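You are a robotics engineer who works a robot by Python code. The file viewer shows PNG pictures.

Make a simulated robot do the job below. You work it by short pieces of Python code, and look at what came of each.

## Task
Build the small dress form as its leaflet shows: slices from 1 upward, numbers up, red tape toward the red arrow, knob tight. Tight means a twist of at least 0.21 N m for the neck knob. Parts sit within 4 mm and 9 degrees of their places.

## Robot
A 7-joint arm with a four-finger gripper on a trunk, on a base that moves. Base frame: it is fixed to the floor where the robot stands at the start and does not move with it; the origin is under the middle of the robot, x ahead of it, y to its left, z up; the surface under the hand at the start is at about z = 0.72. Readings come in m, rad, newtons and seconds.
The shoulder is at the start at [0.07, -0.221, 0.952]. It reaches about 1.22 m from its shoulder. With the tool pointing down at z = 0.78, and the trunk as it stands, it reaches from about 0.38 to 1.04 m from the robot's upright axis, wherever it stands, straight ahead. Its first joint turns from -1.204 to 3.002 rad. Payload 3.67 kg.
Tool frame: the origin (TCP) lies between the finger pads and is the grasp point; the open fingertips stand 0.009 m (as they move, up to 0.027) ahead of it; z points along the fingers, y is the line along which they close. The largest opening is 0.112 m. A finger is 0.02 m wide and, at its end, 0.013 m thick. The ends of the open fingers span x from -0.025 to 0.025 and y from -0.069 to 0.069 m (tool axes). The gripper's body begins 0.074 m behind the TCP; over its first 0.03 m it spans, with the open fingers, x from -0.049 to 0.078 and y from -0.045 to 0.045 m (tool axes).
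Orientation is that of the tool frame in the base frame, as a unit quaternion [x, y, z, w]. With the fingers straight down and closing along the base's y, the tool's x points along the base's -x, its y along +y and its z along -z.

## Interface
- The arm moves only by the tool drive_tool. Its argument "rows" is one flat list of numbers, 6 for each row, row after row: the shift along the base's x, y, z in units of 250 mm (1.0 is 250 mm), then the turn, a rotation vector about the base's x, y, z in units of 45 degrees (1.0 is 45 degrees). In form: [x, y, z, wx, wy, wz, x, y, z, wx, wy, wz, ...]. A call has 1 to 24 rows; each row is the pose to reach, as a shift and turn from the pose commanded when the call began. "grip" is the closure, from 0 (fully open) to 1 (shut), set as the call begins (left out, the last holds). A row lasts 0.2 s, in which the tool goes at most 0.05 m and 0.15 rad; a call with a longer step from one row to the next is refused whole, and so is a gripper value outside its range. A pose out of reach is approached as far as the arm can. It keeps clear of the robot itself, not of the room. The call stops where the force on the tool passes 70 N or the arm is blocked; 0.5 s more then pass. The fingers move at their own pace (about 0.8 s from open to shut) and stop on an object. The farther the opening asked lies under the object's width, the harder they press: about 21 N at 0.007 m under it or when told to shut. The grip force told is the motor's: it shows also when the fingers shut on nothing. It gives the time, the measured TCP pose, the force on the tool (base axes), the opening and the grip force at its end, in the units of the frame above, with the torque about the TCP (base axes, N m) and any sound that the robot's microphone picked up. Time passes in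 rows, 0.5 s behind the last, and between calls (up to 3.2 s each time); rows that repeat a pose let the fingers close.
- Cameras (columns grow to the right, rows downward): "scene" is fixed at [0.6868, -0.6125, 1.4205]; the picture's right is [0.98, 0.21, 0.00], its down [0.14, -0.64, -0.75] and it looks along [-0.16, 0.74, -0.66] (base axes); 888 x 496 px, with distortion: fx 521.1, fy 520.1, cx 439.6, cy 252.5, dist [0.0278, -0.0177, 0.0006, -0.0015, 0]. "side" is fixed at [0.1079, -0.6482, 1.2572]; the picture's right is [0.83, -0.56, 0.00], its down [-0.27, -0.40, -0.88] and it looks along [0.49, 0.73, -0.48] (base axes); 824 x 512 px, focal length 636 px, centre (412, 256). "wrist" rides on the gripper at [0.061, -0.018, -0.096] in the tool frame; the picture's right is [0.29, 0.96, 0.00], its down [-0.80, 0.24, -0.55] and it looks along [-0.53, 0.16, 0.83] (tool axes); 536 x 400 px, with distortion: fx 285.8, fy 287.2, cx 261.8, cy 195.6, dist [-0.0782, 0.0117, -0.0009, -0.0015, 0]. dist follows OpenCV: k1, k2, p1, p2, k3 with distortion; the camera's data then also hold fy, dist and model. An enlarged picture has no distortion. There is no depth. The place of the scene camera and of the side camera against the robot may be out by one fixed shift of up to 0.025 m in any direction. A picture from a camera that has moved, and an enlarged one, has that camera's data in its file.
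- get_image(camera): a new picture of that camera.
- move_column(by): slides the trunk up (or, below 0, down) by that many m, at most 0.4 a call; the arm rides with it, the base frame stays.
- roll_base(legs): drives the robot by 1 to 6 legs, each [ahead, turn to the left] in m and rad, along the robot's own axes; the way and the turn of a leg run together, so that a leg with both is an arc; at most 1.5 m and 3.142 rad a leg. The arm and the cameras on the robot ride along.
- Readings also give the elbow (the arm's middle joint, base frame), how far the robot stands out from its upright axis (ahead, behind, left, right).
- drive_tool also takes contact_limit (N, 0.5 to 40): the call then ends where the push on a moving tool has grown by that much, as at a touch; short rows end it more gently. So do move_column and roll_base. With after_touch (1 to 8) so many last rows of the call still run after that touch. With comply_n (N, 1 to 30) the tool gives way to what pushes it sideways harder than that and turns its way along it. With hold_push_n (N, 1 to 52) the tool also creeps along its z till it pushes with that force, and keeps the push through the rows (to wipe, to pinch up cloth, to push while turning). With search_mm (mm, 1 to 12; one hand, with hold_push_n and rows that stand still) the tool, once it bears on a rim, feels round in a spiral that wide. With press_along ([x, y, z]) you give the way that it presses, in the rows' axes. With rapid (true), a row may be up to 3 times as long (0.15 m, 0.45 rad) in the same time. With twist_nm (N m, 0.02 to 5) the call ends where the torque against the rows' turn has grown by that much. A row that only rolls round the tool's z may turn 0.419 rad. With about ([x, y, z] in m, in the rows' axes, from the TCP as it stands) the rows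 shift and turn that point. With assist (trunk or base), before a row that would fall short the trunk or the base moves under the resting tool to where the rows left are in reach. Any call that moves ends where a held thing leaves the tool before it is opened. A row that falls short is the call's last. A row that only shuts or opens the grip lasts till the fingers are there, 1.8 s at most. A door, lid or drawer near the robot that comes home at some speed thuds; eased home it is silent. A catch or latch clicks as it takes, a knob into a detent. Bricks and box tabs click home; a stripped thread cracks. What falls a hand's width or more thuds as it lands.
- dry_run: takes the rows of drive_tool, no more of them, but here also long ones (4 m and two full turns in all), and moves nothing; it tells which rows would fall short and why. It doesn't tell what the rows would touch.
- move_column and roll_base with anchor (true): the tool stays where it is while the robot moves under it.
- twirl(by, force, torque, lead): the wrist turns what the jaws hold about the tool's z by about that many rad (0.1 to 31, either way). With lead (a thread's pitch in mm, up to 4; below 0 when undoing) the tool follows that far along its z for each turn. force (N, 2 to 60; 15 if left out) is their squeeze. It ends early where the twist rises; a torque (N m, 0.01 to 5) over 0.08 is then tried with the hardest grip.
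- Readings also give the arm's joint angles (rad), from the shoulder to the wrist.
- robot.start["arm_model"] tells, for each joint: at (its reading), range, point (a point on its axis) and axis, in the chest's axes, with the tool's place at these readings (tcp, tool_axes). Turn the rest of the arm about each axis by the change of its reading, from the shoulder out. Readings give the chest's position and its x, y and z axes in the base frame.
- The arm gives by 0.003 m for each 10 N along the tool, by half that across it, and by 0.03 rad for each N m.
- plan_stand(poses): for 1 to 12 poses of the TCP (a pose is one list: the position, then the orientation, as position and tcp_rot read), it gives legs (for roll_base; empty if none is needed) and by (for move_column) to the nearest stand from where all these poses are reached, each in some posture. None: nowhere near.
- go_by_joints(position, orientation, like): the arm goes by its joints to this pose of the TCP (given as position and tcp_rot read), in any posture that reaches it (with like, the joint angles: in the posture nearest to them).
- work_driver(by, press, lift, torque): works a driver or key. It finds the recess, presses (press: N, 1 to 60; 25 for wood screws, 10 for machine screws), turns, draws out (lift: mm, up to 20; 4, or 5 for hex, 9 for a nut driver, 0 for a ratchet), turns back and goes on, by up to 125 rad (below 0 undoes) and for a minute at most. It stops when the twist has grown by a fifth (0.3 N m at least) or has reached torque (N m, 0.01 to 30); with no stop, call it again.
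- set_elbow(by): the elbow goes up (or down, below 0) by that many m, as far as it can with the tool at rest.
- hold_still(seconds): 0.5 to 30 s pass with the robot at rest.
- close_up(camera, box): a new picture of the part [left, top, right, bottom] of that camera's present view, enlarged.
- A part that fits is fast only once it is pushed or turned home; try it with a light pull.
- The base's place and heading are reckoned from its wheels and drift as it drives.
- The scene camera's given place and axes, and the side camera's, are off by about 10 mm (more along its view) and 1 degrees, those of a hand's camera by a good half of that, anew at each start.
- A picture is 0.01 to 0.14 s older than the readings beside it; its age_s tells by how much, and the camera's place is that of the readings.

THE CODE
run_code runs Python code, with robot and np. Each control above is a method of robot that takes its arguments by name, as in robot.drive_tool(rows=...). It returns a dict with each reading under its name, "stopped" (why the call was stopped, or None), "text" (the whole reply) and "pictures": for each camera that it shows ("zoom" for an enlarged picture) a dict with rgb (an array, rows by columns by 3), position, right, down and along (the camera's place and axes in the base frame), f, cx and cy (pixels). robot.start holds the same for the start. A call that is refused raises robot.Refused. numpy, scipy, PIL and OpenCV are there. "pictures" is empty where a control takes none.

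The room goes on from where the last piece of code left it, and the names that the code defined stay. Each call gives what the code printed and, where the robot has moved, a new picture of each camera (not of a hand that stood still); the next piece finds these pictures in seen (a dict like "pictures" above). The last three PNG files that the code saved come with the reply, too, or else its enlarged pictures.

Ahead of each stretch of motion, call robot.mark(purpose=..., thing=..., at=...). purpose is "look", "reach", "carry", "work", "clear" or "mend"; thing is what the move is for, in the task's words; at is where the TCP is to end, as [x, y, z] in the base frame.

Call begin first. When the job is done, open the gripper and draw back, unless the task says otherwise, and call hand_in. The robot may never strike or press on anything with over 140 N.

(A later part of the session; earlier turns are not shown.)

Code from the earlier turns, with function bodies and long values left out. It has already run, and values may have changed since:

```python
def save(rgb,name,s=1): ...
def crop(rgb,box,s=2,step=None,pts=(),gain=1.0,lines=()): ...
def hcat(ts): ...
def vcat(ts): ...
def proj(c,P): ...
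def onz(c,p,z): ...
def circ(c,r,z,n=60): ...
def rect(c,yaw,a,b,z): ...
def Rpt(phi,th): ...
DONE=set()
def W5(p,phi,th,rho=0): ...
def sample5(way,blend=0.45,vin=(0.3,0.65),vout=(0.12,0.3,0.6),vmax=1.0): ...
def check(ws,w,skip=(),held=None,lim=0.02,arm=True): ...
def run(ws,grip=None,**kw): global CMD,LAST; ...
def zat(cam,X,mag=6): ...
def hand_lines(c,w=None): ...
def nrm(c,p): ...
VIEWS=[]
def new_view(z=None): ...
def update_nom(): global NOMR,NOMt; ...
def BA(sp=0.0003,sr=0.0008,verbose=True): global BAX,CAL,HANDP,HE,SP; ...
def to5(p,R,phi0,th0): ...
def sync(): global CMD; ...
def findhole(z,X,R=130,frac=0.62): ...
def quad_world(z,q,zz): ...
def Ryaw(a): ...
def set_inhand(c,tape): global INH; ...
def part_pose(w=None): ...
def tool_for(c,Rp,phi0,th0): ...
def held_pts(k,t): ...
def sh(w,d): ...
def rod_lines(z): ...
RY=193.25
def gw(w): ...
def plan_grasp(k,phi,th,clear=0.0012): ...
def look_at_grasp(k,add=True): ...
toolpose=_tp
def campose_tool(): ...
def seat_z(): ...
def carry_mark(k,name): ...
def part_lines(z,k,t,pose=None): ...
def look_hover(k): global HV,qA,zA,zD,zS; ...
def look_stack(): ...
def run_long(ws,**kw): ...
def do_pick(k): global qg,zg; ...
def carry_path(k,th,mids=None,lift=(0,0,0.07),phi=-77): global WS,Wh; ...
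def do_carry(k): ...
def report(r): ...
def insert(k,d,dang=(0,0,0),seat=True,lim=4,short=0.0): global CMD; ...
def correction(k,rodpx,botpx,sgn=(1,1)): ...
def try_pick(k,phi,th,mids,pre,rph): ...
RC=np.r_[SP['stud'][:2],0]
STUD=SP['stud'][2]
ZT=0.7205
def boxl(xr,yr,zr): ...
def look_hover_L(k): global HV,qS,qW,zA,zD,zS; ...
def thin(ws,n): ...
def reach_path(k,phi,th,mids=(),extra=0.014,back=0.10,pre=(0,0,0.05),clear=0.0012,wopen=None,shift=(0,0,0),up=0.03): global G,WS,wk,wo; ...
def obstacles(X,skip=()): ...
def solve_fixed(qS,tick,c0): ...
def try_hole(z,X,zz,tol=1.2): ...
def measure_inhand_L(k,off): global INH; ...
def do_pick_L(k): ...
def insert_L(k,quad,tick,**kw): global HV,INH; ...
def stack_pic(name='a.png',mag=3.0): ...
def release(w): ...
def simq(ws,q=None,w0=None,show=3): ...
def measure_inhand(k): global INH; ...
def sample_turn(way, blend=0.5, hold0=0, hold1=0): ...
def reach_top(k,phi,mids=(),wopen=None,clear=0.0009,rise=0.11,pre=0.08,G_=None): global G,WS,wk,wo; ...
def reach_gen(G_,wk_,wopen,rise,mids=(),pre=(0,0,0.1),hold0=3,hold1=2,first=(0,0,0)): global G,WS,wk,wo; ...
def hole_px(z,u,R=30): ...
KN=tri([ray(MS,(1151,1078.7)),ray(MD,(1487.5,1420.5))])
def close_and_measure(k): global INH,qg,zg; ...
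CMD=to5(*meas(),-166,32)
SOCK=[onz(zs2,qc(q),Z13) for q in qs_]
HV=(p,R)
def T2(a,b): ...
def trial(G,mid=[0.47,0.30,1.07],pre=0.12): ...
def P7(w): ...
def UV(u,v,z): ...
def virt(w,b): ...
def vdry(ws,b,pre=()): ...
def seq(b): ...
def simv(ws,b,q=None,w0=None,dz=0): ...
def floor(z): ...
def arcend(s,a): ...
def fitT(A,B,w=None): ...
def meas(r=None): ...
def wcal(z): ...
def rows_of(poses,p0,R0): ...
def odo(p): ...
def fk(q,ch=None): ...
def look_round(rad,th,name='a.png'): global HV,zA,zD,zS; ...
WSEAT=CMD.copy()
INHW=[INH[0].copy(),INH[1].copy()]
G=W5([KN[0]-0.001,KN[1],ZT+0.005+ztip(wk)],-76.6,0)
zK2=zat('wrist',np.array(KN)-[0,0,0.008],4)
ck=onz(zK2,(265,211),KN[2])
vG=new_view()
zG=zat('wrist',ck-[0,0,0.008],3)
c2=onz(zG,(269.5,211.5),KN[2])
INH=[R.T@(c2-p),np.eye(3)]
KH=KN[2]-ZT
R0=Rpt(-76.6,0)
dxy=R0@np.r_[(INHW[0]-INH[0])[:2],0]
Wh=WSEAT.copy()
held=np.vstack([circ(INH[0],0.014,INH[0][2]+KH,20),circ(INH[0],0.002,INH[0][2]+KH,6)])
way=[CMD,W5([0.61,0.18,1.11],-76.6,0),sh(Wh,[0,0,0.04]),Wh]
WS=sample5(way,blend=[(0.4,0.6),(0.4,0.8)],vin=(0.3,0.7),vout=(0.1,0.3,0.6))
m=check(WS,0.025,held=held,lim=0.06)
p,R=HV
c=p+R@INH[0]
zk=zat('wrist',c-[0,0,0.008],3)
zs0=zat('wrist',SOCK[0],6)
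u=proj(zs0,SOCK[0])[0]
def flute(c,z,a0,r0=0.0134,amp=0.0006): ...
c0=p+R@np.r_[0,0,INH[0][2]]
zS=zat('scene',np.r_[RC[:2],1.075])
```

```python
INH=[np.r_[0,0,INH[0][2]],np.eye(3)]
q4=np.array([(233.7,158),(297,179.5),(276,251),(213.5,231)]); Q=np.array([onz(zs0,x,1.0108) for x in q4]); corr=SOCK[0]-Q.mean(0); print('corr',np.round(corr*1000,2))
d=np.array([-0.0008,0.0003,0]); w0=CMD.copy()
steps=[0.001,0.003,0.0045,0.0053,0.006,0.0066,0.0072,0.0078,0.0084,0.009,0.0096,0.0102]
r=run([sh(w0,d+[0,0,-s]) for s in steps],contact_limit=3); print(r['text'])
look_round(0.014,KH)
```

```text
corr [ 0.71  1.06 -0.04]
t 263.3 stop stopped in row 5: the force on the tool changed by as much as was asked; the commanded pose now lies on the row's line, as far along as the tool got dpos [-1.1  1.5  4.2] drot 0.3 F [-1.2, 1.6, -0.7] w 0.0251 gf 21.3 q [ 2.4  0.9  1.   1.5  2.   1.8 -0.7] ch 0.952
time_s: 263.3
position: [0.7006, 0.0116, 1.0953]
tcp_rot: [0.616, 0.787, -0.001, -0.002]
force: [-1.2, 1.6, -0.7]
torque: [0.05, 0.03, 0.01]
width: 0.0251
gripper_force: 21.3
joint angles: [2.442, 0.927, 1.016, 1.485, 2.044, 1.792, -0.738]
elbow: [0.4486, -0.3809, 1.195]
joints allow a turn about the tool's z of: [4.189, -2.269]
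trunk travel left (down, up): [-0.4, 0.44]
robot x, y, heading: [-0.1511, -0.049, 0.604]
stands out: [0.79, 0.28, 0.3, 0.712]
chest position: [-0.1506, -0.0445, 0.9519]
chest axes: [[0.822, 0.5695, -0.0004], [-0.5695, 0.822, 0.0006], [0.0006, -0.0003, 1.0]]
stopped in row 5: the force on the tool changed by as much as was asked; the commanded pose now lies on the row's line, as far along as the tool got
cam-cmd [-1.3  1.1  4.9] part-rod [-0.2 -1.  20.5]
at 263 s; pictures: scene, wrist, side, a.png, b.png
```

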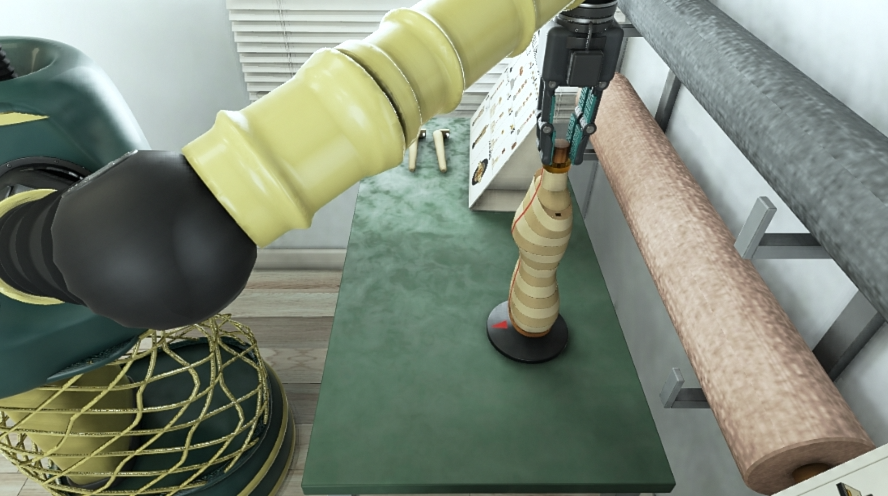

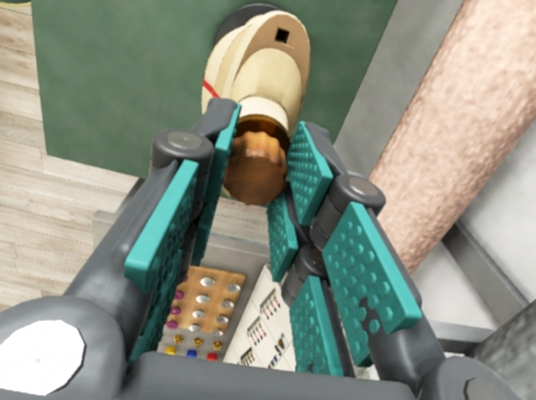

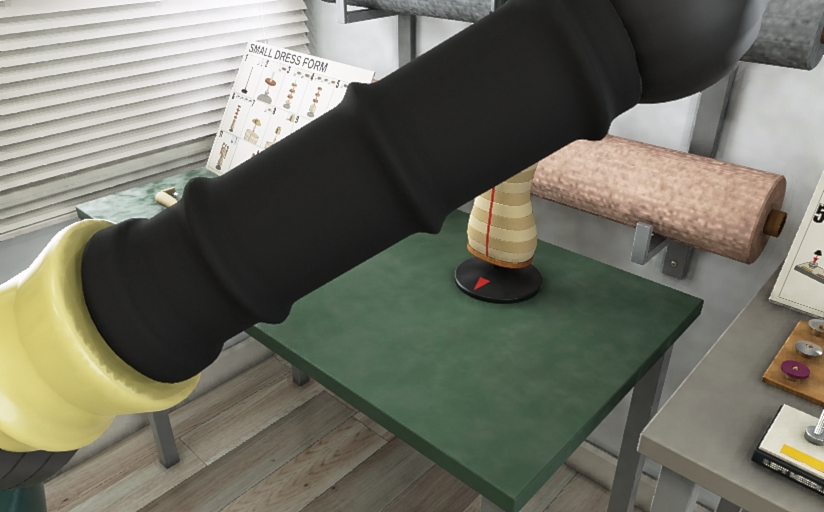

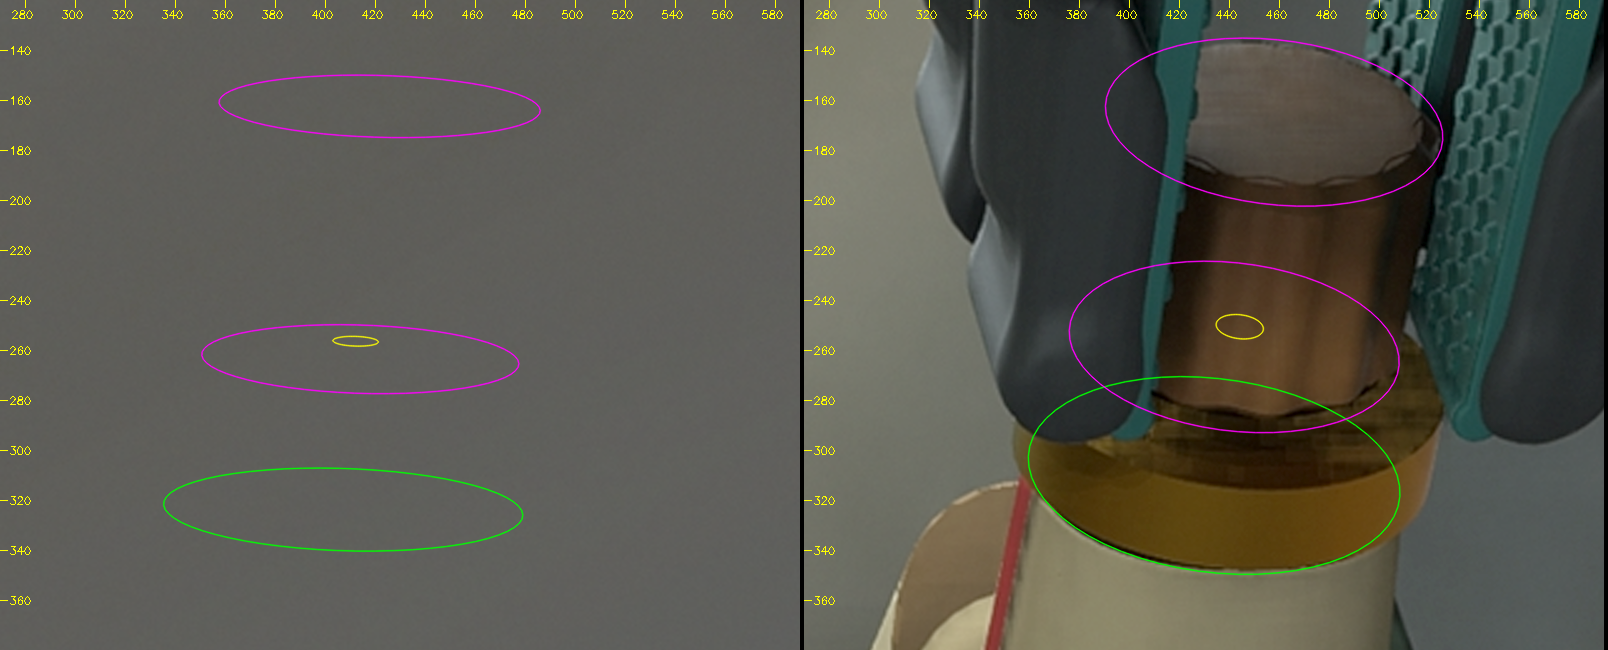

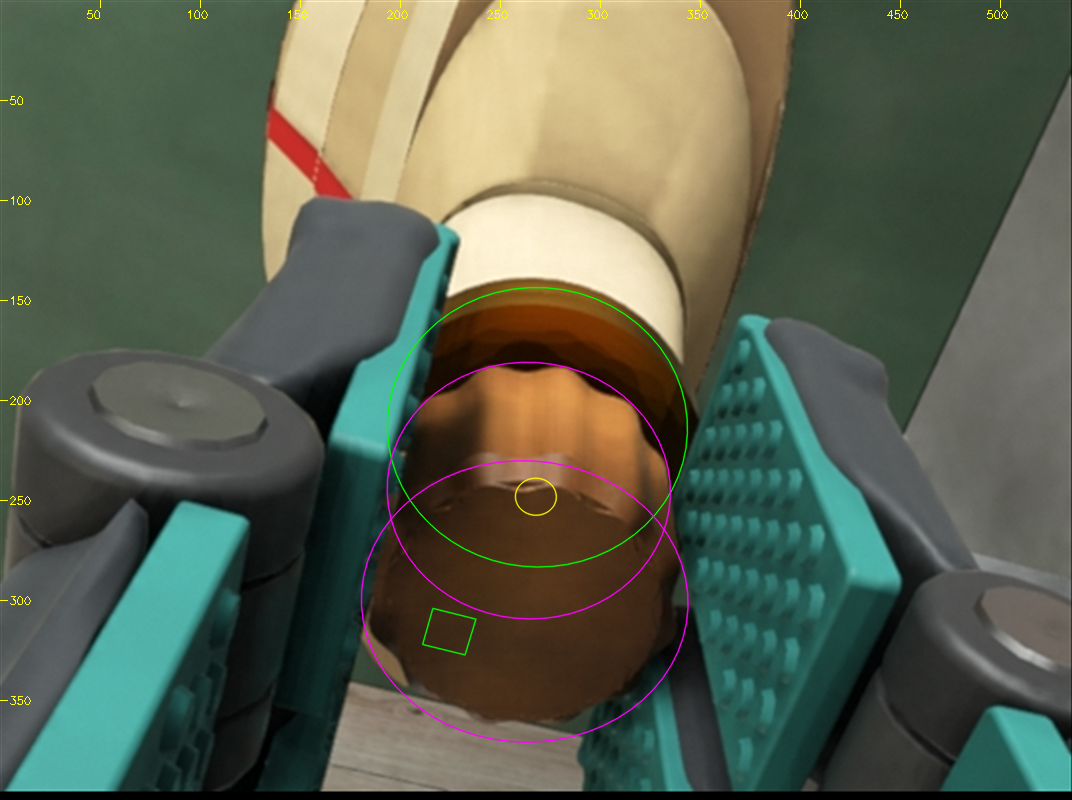

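```python
CMD=sh(w0,d+[0,0,-0.0057])
p,R=HV; c0=p+R@INH[0]
zk2=zat('wrist',c0-[0,0,0.008],3); zs0=zat('wrist',SOCK[0],6); u=proj(zs0,SOCK[0])[0]
save(hcat([crop(zk2['rgb'],[160,50,380,310],3.4,gain=1.5,lines=[proj(zk2,circ(c0,0.012,c0[2])),proj(zk2,flute(c0,c0[2]-0.002,13.4)),proj(zk2,flute(c0,c0[2]-KH,13.4))]),crop(zs0['rgb'],[u[0]-80,u[1]-80,u[0]+80,u[1]+80],4,lines=[proj(zs0,rect(SOCK[0],RY,0.0033,0.0033,1.0108))],gain=1.3)]),'a.png')
zS=zat('scene',np.r_[RC[:2],1.075]); ca=np.r_[RC[:2],STUD+KH-0.0003]
save(crop(zS['rgb'],[340,120,560,360],4,gain=1.8,lines=[proj(zS,circ(ca,0.012,ca[2])),proj(zS,flute(ca,ca[2]-0.002,13.4)),proj(zS,flute(ca,ca[2]-KH,13.4))]),'b.png')
print(np.round((c0-np.r_[RC[:2],STUD])*1000,2))
```

```text
[-0.25 -1.   20.46]
at 263 s; pictures: a.png, b.png
```

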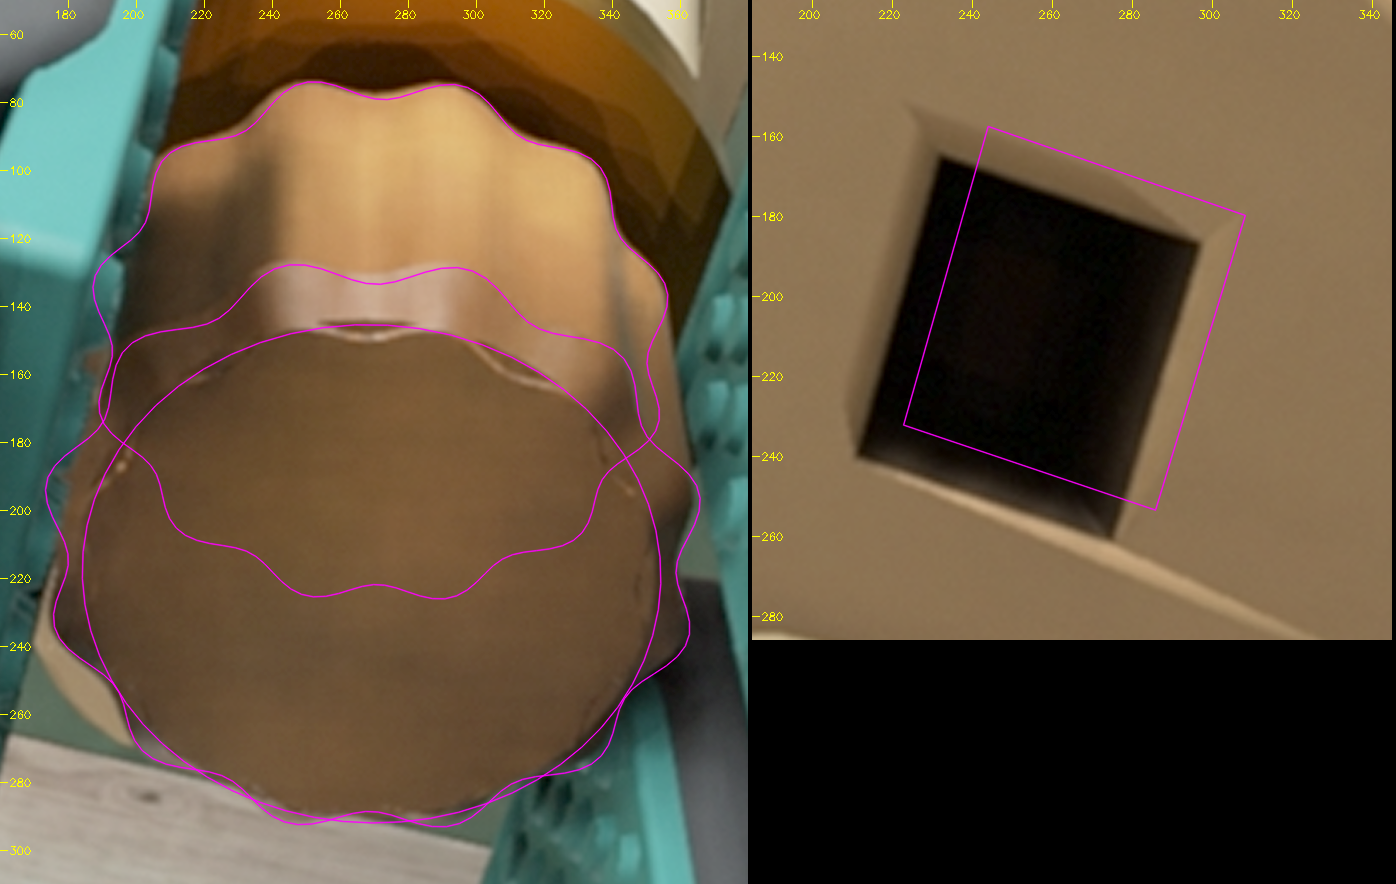

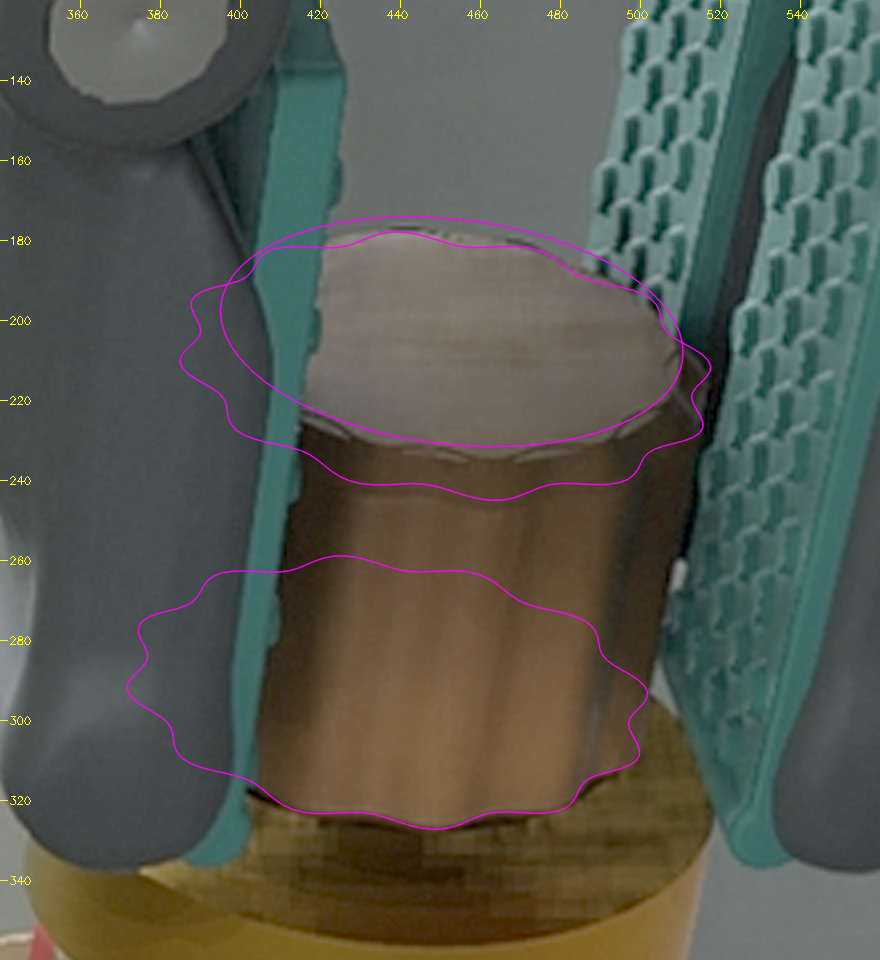

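```python
robot.mark(purpose='work',thing='neck knob',at=odo(sh(CMD,[0,0,-0.005])))
w0=sh(CMD,[-0.0002,0.0002,0]); angs=np.cumsum([8,16,21,21,21,21,21,21,21,21,14,6])
ws=[np.r_[w0[:3],w0[3]-a,0,0] for a in angs]
r=run(ws,hold_push_n=3,twist_nm=0.15); print(r['text'])
zS=zat('scene',np.r_[RC[:2],1.075])
save(crop(zS['rgb'],[300,100,600,400],3,gain=1.8,lines=[proj(zS,circ(ca,0.012,ca[2])),proj(zS,flute(ca,ca[2]-KH,13.4))]),'b.png')
```

```text
t 266.8 stop None dpos [-1.2  1.3 -0.3] drot 0.2 F [2.9, 1.1, 3.1] w 0.0251 gf 20.5 q [2.7 0.7 0.4 1.5 2.4 1.5 2.8] ch 0.952
time_s: 266.8
position: [0.7003, 0.0116, 1.0953]
tcp_rot: [-0.588, 0.809, 0.0, 0.002]
force: [2.9, 1.1, 3.1]
torque: [0.01, -0.17, 0.02]
width: 0.0251
gripper_force: 20.5
joint angles: [2.749, 0.682, 0.41, 1.491, 2.382, 1.506, 2.754]
elbow: [0.3657, -0.3402, 1.3221]
joints allow a turn about the tool's z of: [0.524, -5.934]
trunk travel left (down, up): [-0.4, 0.44]
robot x, y, heading: [-0.1511, -0.049, 0.604]
stands out: [0.779, 0.28, 0.3, 0.631]
chest position: [-0.1508, -0.0444, 0.9518]
chest axes: [[0.822, 0.5695, -0.0003], [-0.5695, 0.822, 0.0004], [0.0005, -0.0002, 1.0]]
at 267 s; pictures: scene, wrist, side, b.png
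```

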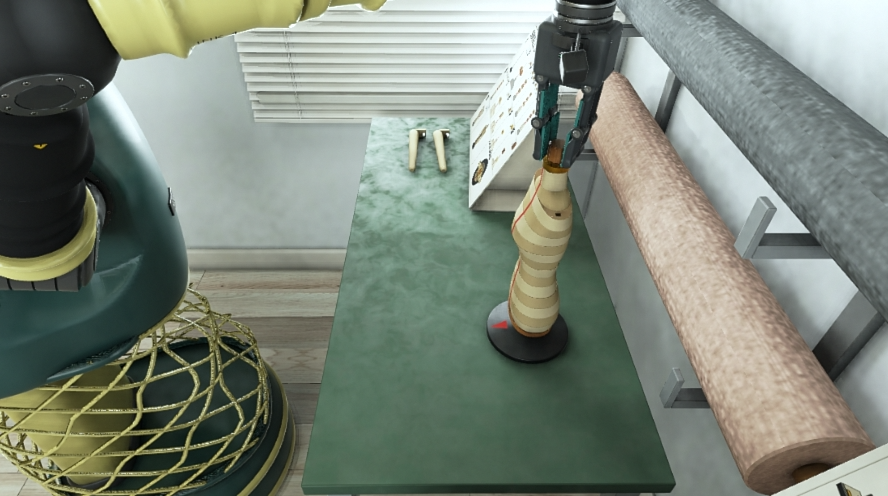

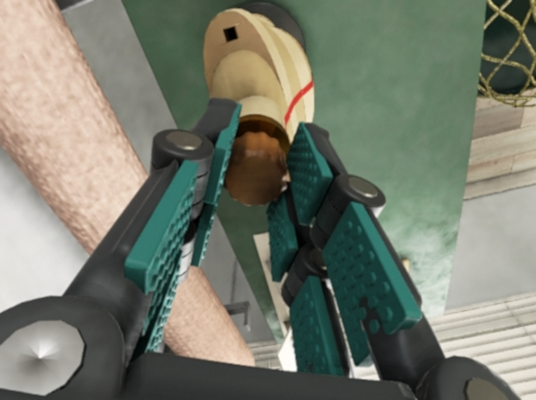

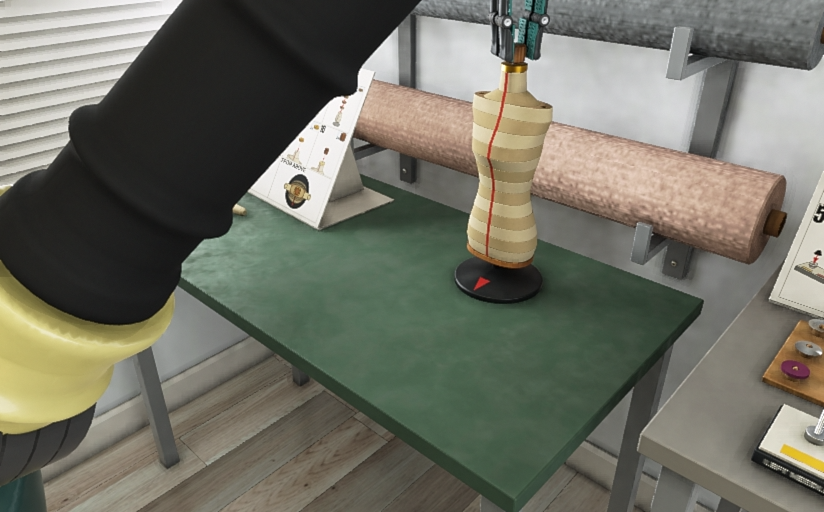

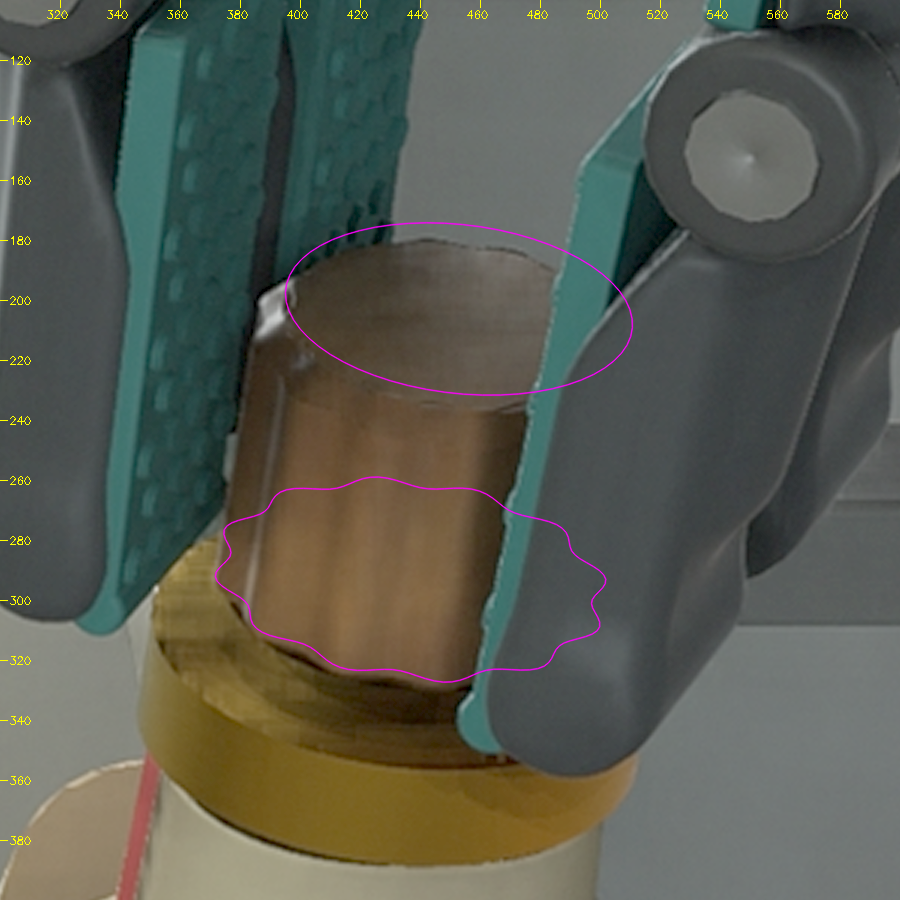

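```python
zD=zat('side',np.r_[RC[:2],1.06])
L=[proj(zD,circ(RC,0.018,1.0597)),proj(zD,circ(RC,0.018,1.0522)),(proj(zD,circ(RC,0.014,1.0637)),(0,255,0))]
save(hcat([crop(zD['rgb'],[300,130,540,350],3.4,gain=1.5),crop(zD['rgb'],[300,130,540,350],3.4,gain=1.5,lines=L)]),'a.png')
BASEREF={c:zat(c,np.r_[RC[:2],0.74],5) for c in ('side','scene')}
```

```text
at 267 s; pictures: a.png
```

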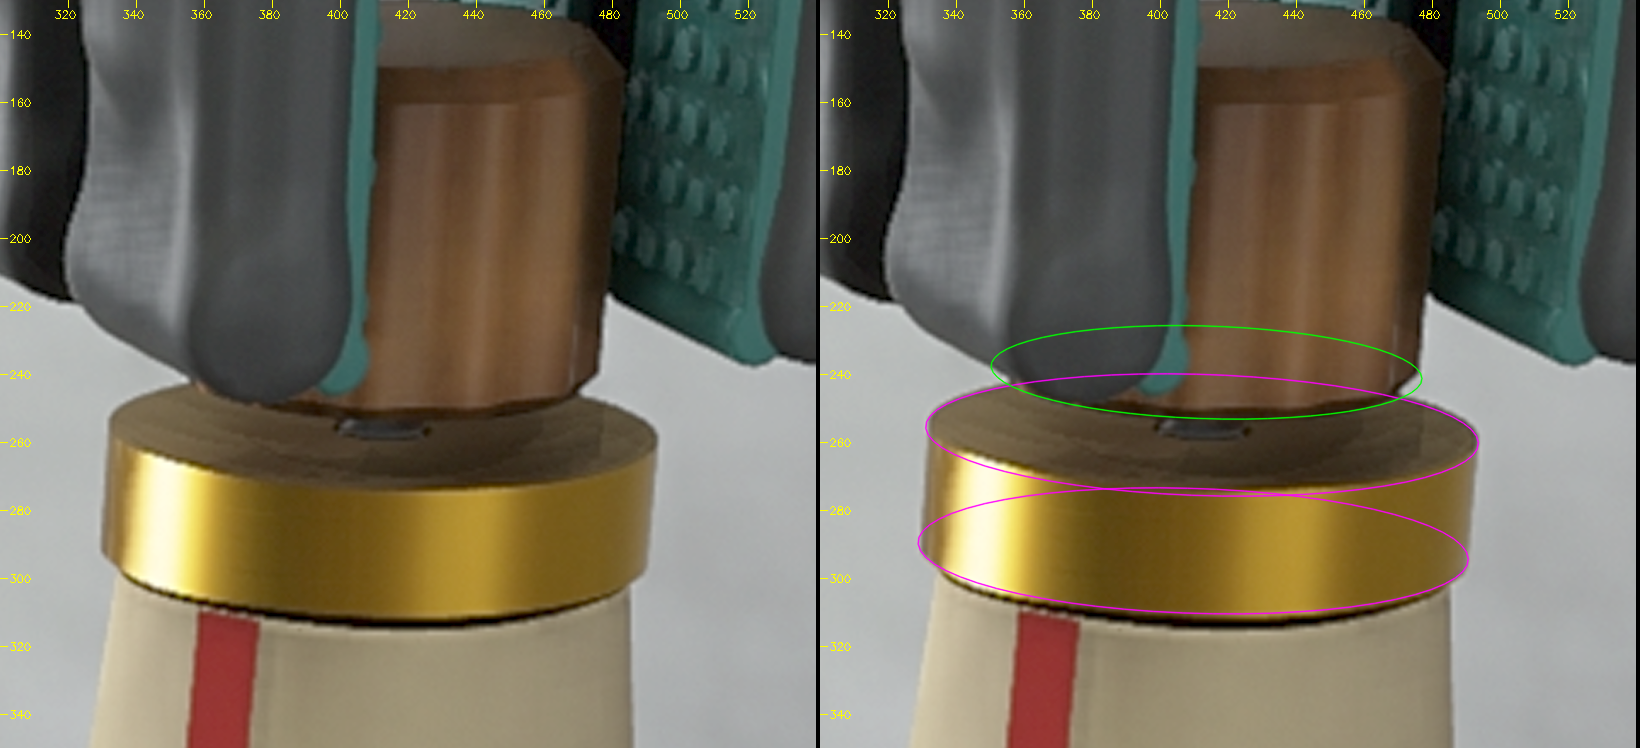

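```python
robot.mark(purpose='work',thing='neck knob',at=odo(sh(CMD,[0,0,-0.004])))
r=robot.twirl(by=31,force=15,torque=0.28,lead=1.0); LAST=r; print(r['text'])
zD=zat('side',np.r_[RC[:2],1.06]); zS=zat('scene',np.r_[RC[:2],1.06])
save(hcat([crop(zD['rgb'],[300,130,540,350],3.4,gain=1.5),crop(zS['rgb'],[320,120,560,340],3.4,gain=1.5)]),'a.png')
b2={c:zat(c,np.r_[RC[:2],0.74],5) for c in ('side','scene')}
save(vcat([hcat([BASEREF[c]['rgb'],b2[c]['rgb']]) for c in b2]),'b.png')
```

```text
time_s: 328.8
position: [0.6995, 0.0115, 1.0914]
tcp_rot: [-0.507, 0.862, 0.005, 0.005]
force: [0.0, -0.1, 0.0]
mean force: [-0.26, -0.31, -0.28]
torque: [0.02, 0.0, -0.01]
width: 0.0389
gripper_force: 0.0
joint angles: [2.805, 0.543, 0.199, 1.499, 2.566, 1.391, 2.815]
elbow: [0.3341, -0.2995, 1.3629]
trunk travel left (down, up): [-0.4, 0.44]
robot x, y, heading: [-0.1511, -0.049, 0.604]
stands out: [0.781, 0.28, 0.3, 0.57]
chest position: [-0.1507, -0.0446, 0.9523]
chest axes: [[0.822, 0.5695, -0.0003], [-0.5695, 0.822, 0.0007], [0.0006, -0.0004, 1.0]]
fingers rolled: 19.024
strokes: 7
at 329 s; pictures: scene, wrist, side, a.png, b.png
```

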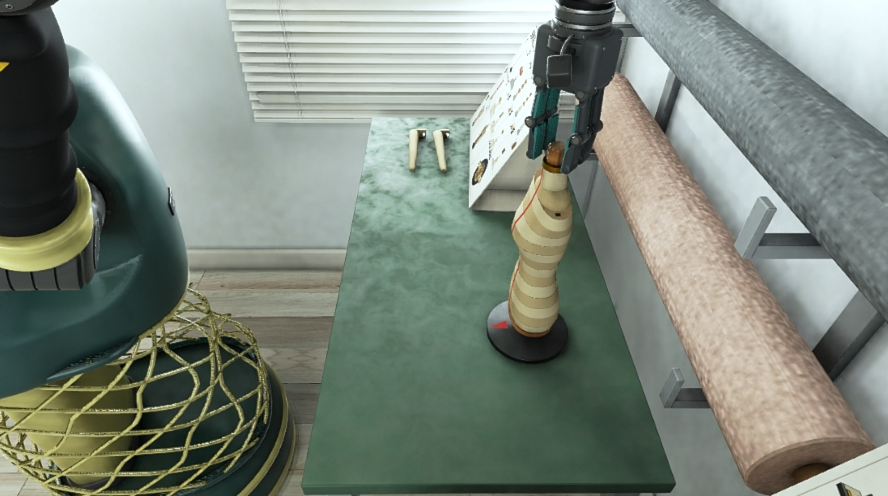

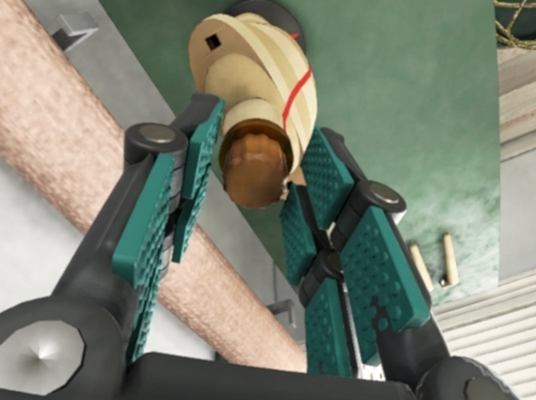

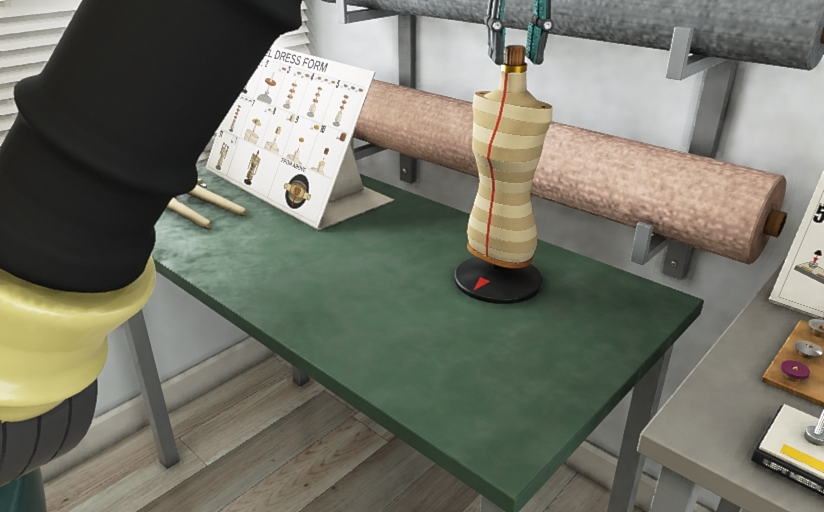

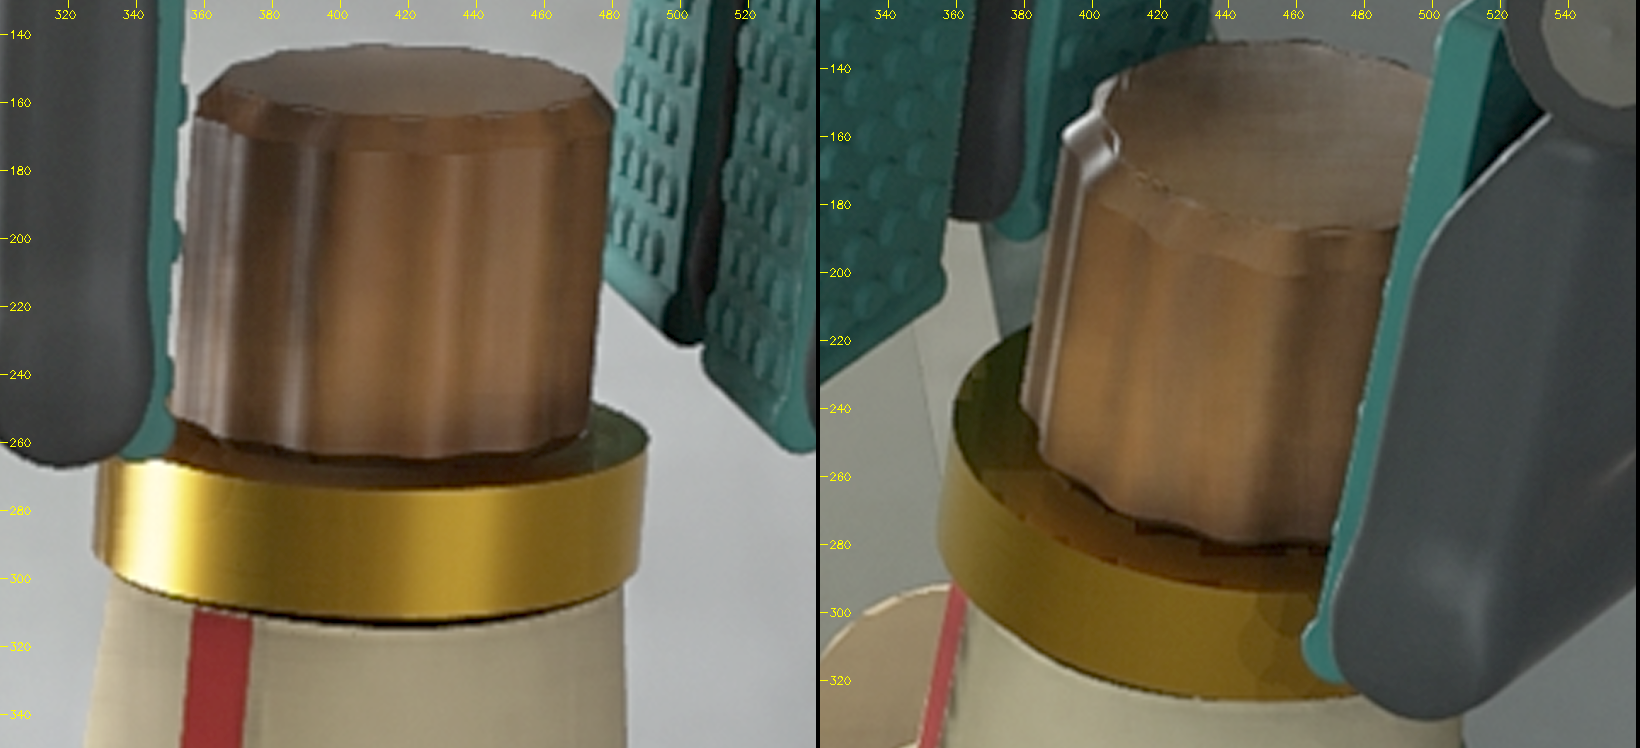

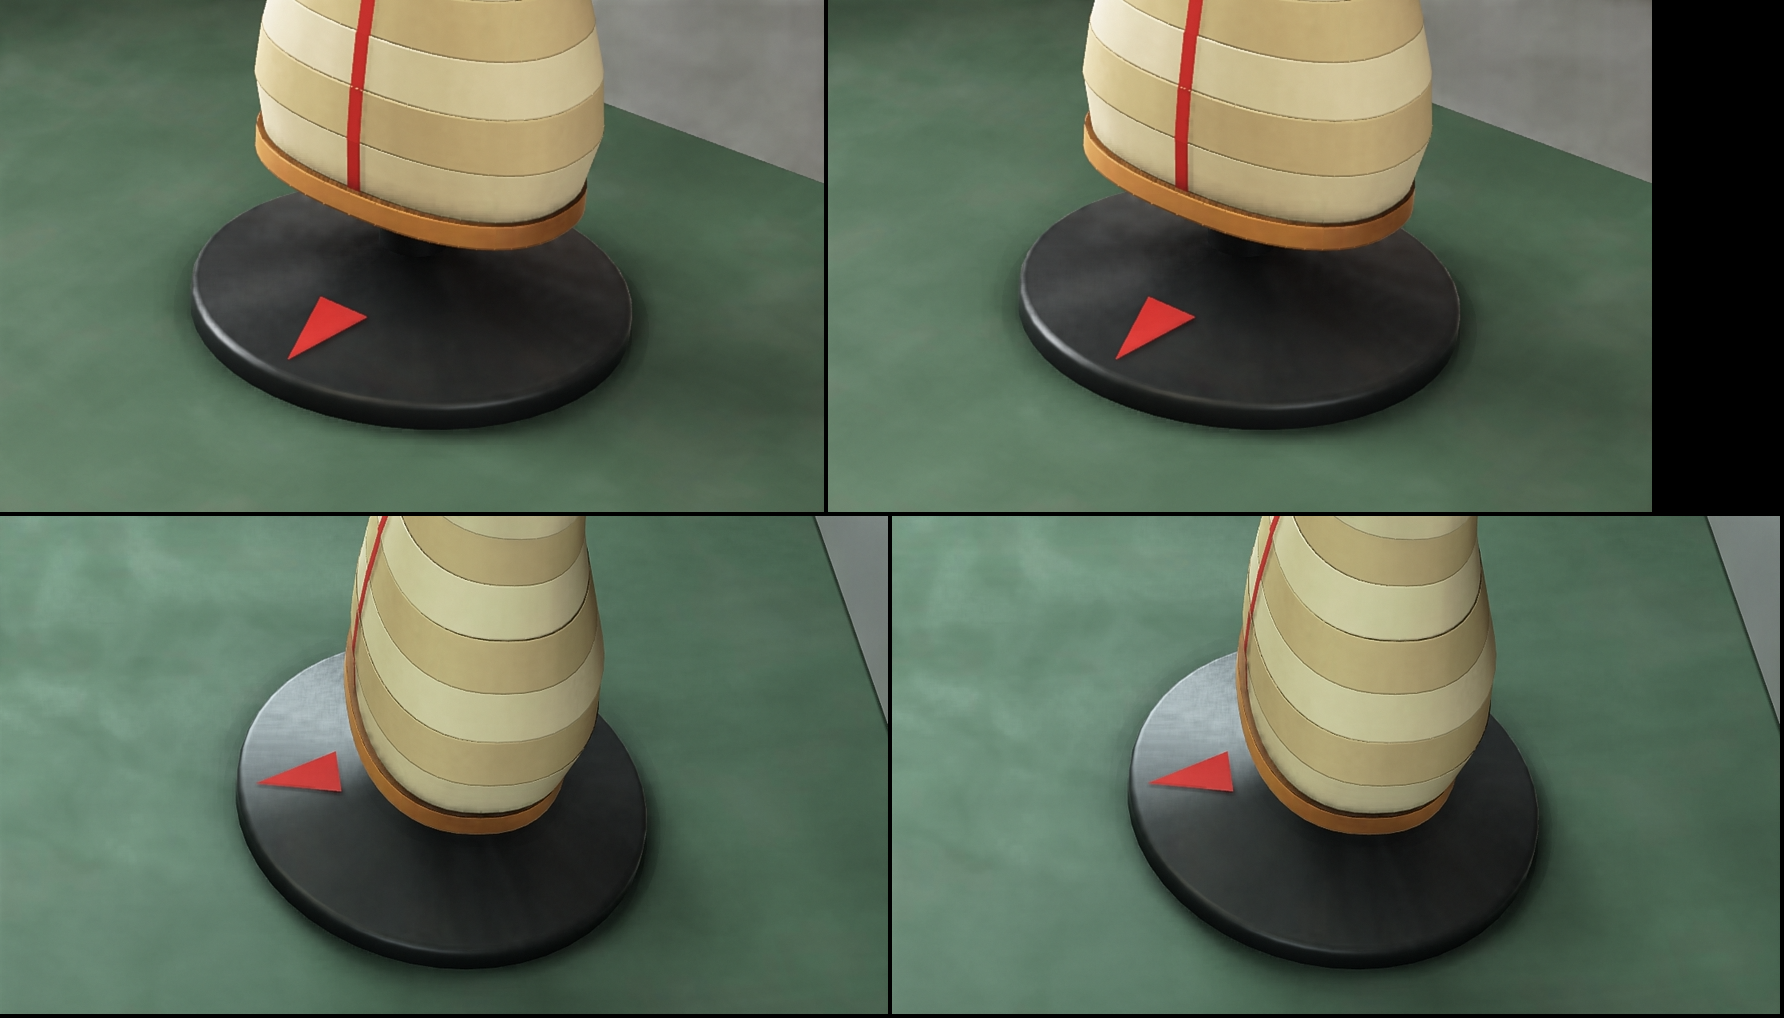

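```python
print(r['stopped'])
r=robot.twirl(by=14,force=15,torque=0.28,lead=1.0); LAST=r; print(r['text']); print(r['stopped'])
zD=zat('side',np.r_[RC[:2],1.06]); zS=zat('scene',np.r_[RC[:2],1.06])
save(hcat([crop(zD['rgb'],[300,130,540,350],3.4,gain=1.5),crop(zS['rgb'],[320,120,560,340],3.4,gain=1.5)]),'a.png')
b2={c:zat(c,np.r_[RC[:2],0.74],5) for c in ('side','scene')}
save(vcat([hcat([BASEREF[c]['rgb'],b2[c]['rgb']]) for c in b2]),'b.png')
```

```text
None
time_s: 349.7
position: [0.6989, 0.0121, 1.0908]
tcp_rot: [0.958, -0.287, -0.002, -0.008]
force: [-0.2, -0.1, -0.3]
mean force: [-0.12, 0.34, 0.3]
torque: [0.02, 0.03, -0.02]
width: 0.0389
gripper_force: 0.1
joint angles: [2.712, 0.747, 0.506, 1.499, 2.314, 1.539, 1.499]
elbow: [0.3826, -0.358, 1.2987]
trunk travel left (down, up): [-0.4, 0.44]
robot x, y, heading: [-0.1511, -0.049, 0.604]
stands out: [0.793, 0.28, 0.3, 0.657]
chest position: [-0.1507, -0.0446, 0.9523]
chest axes: [[0.822, 0.5694, -0.0002], [-0.5694, 0.822, 0.0006], [0.0005, -0.0004, 1.0]]
fingers rolled: 2.443
strokes: 3
stopped: the twist at the wrist rose to the torque asked for
the twist at the wrist rose to the torque asked for
at 350 s; pictures: scene, wrist, side, a.png, b.png
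```

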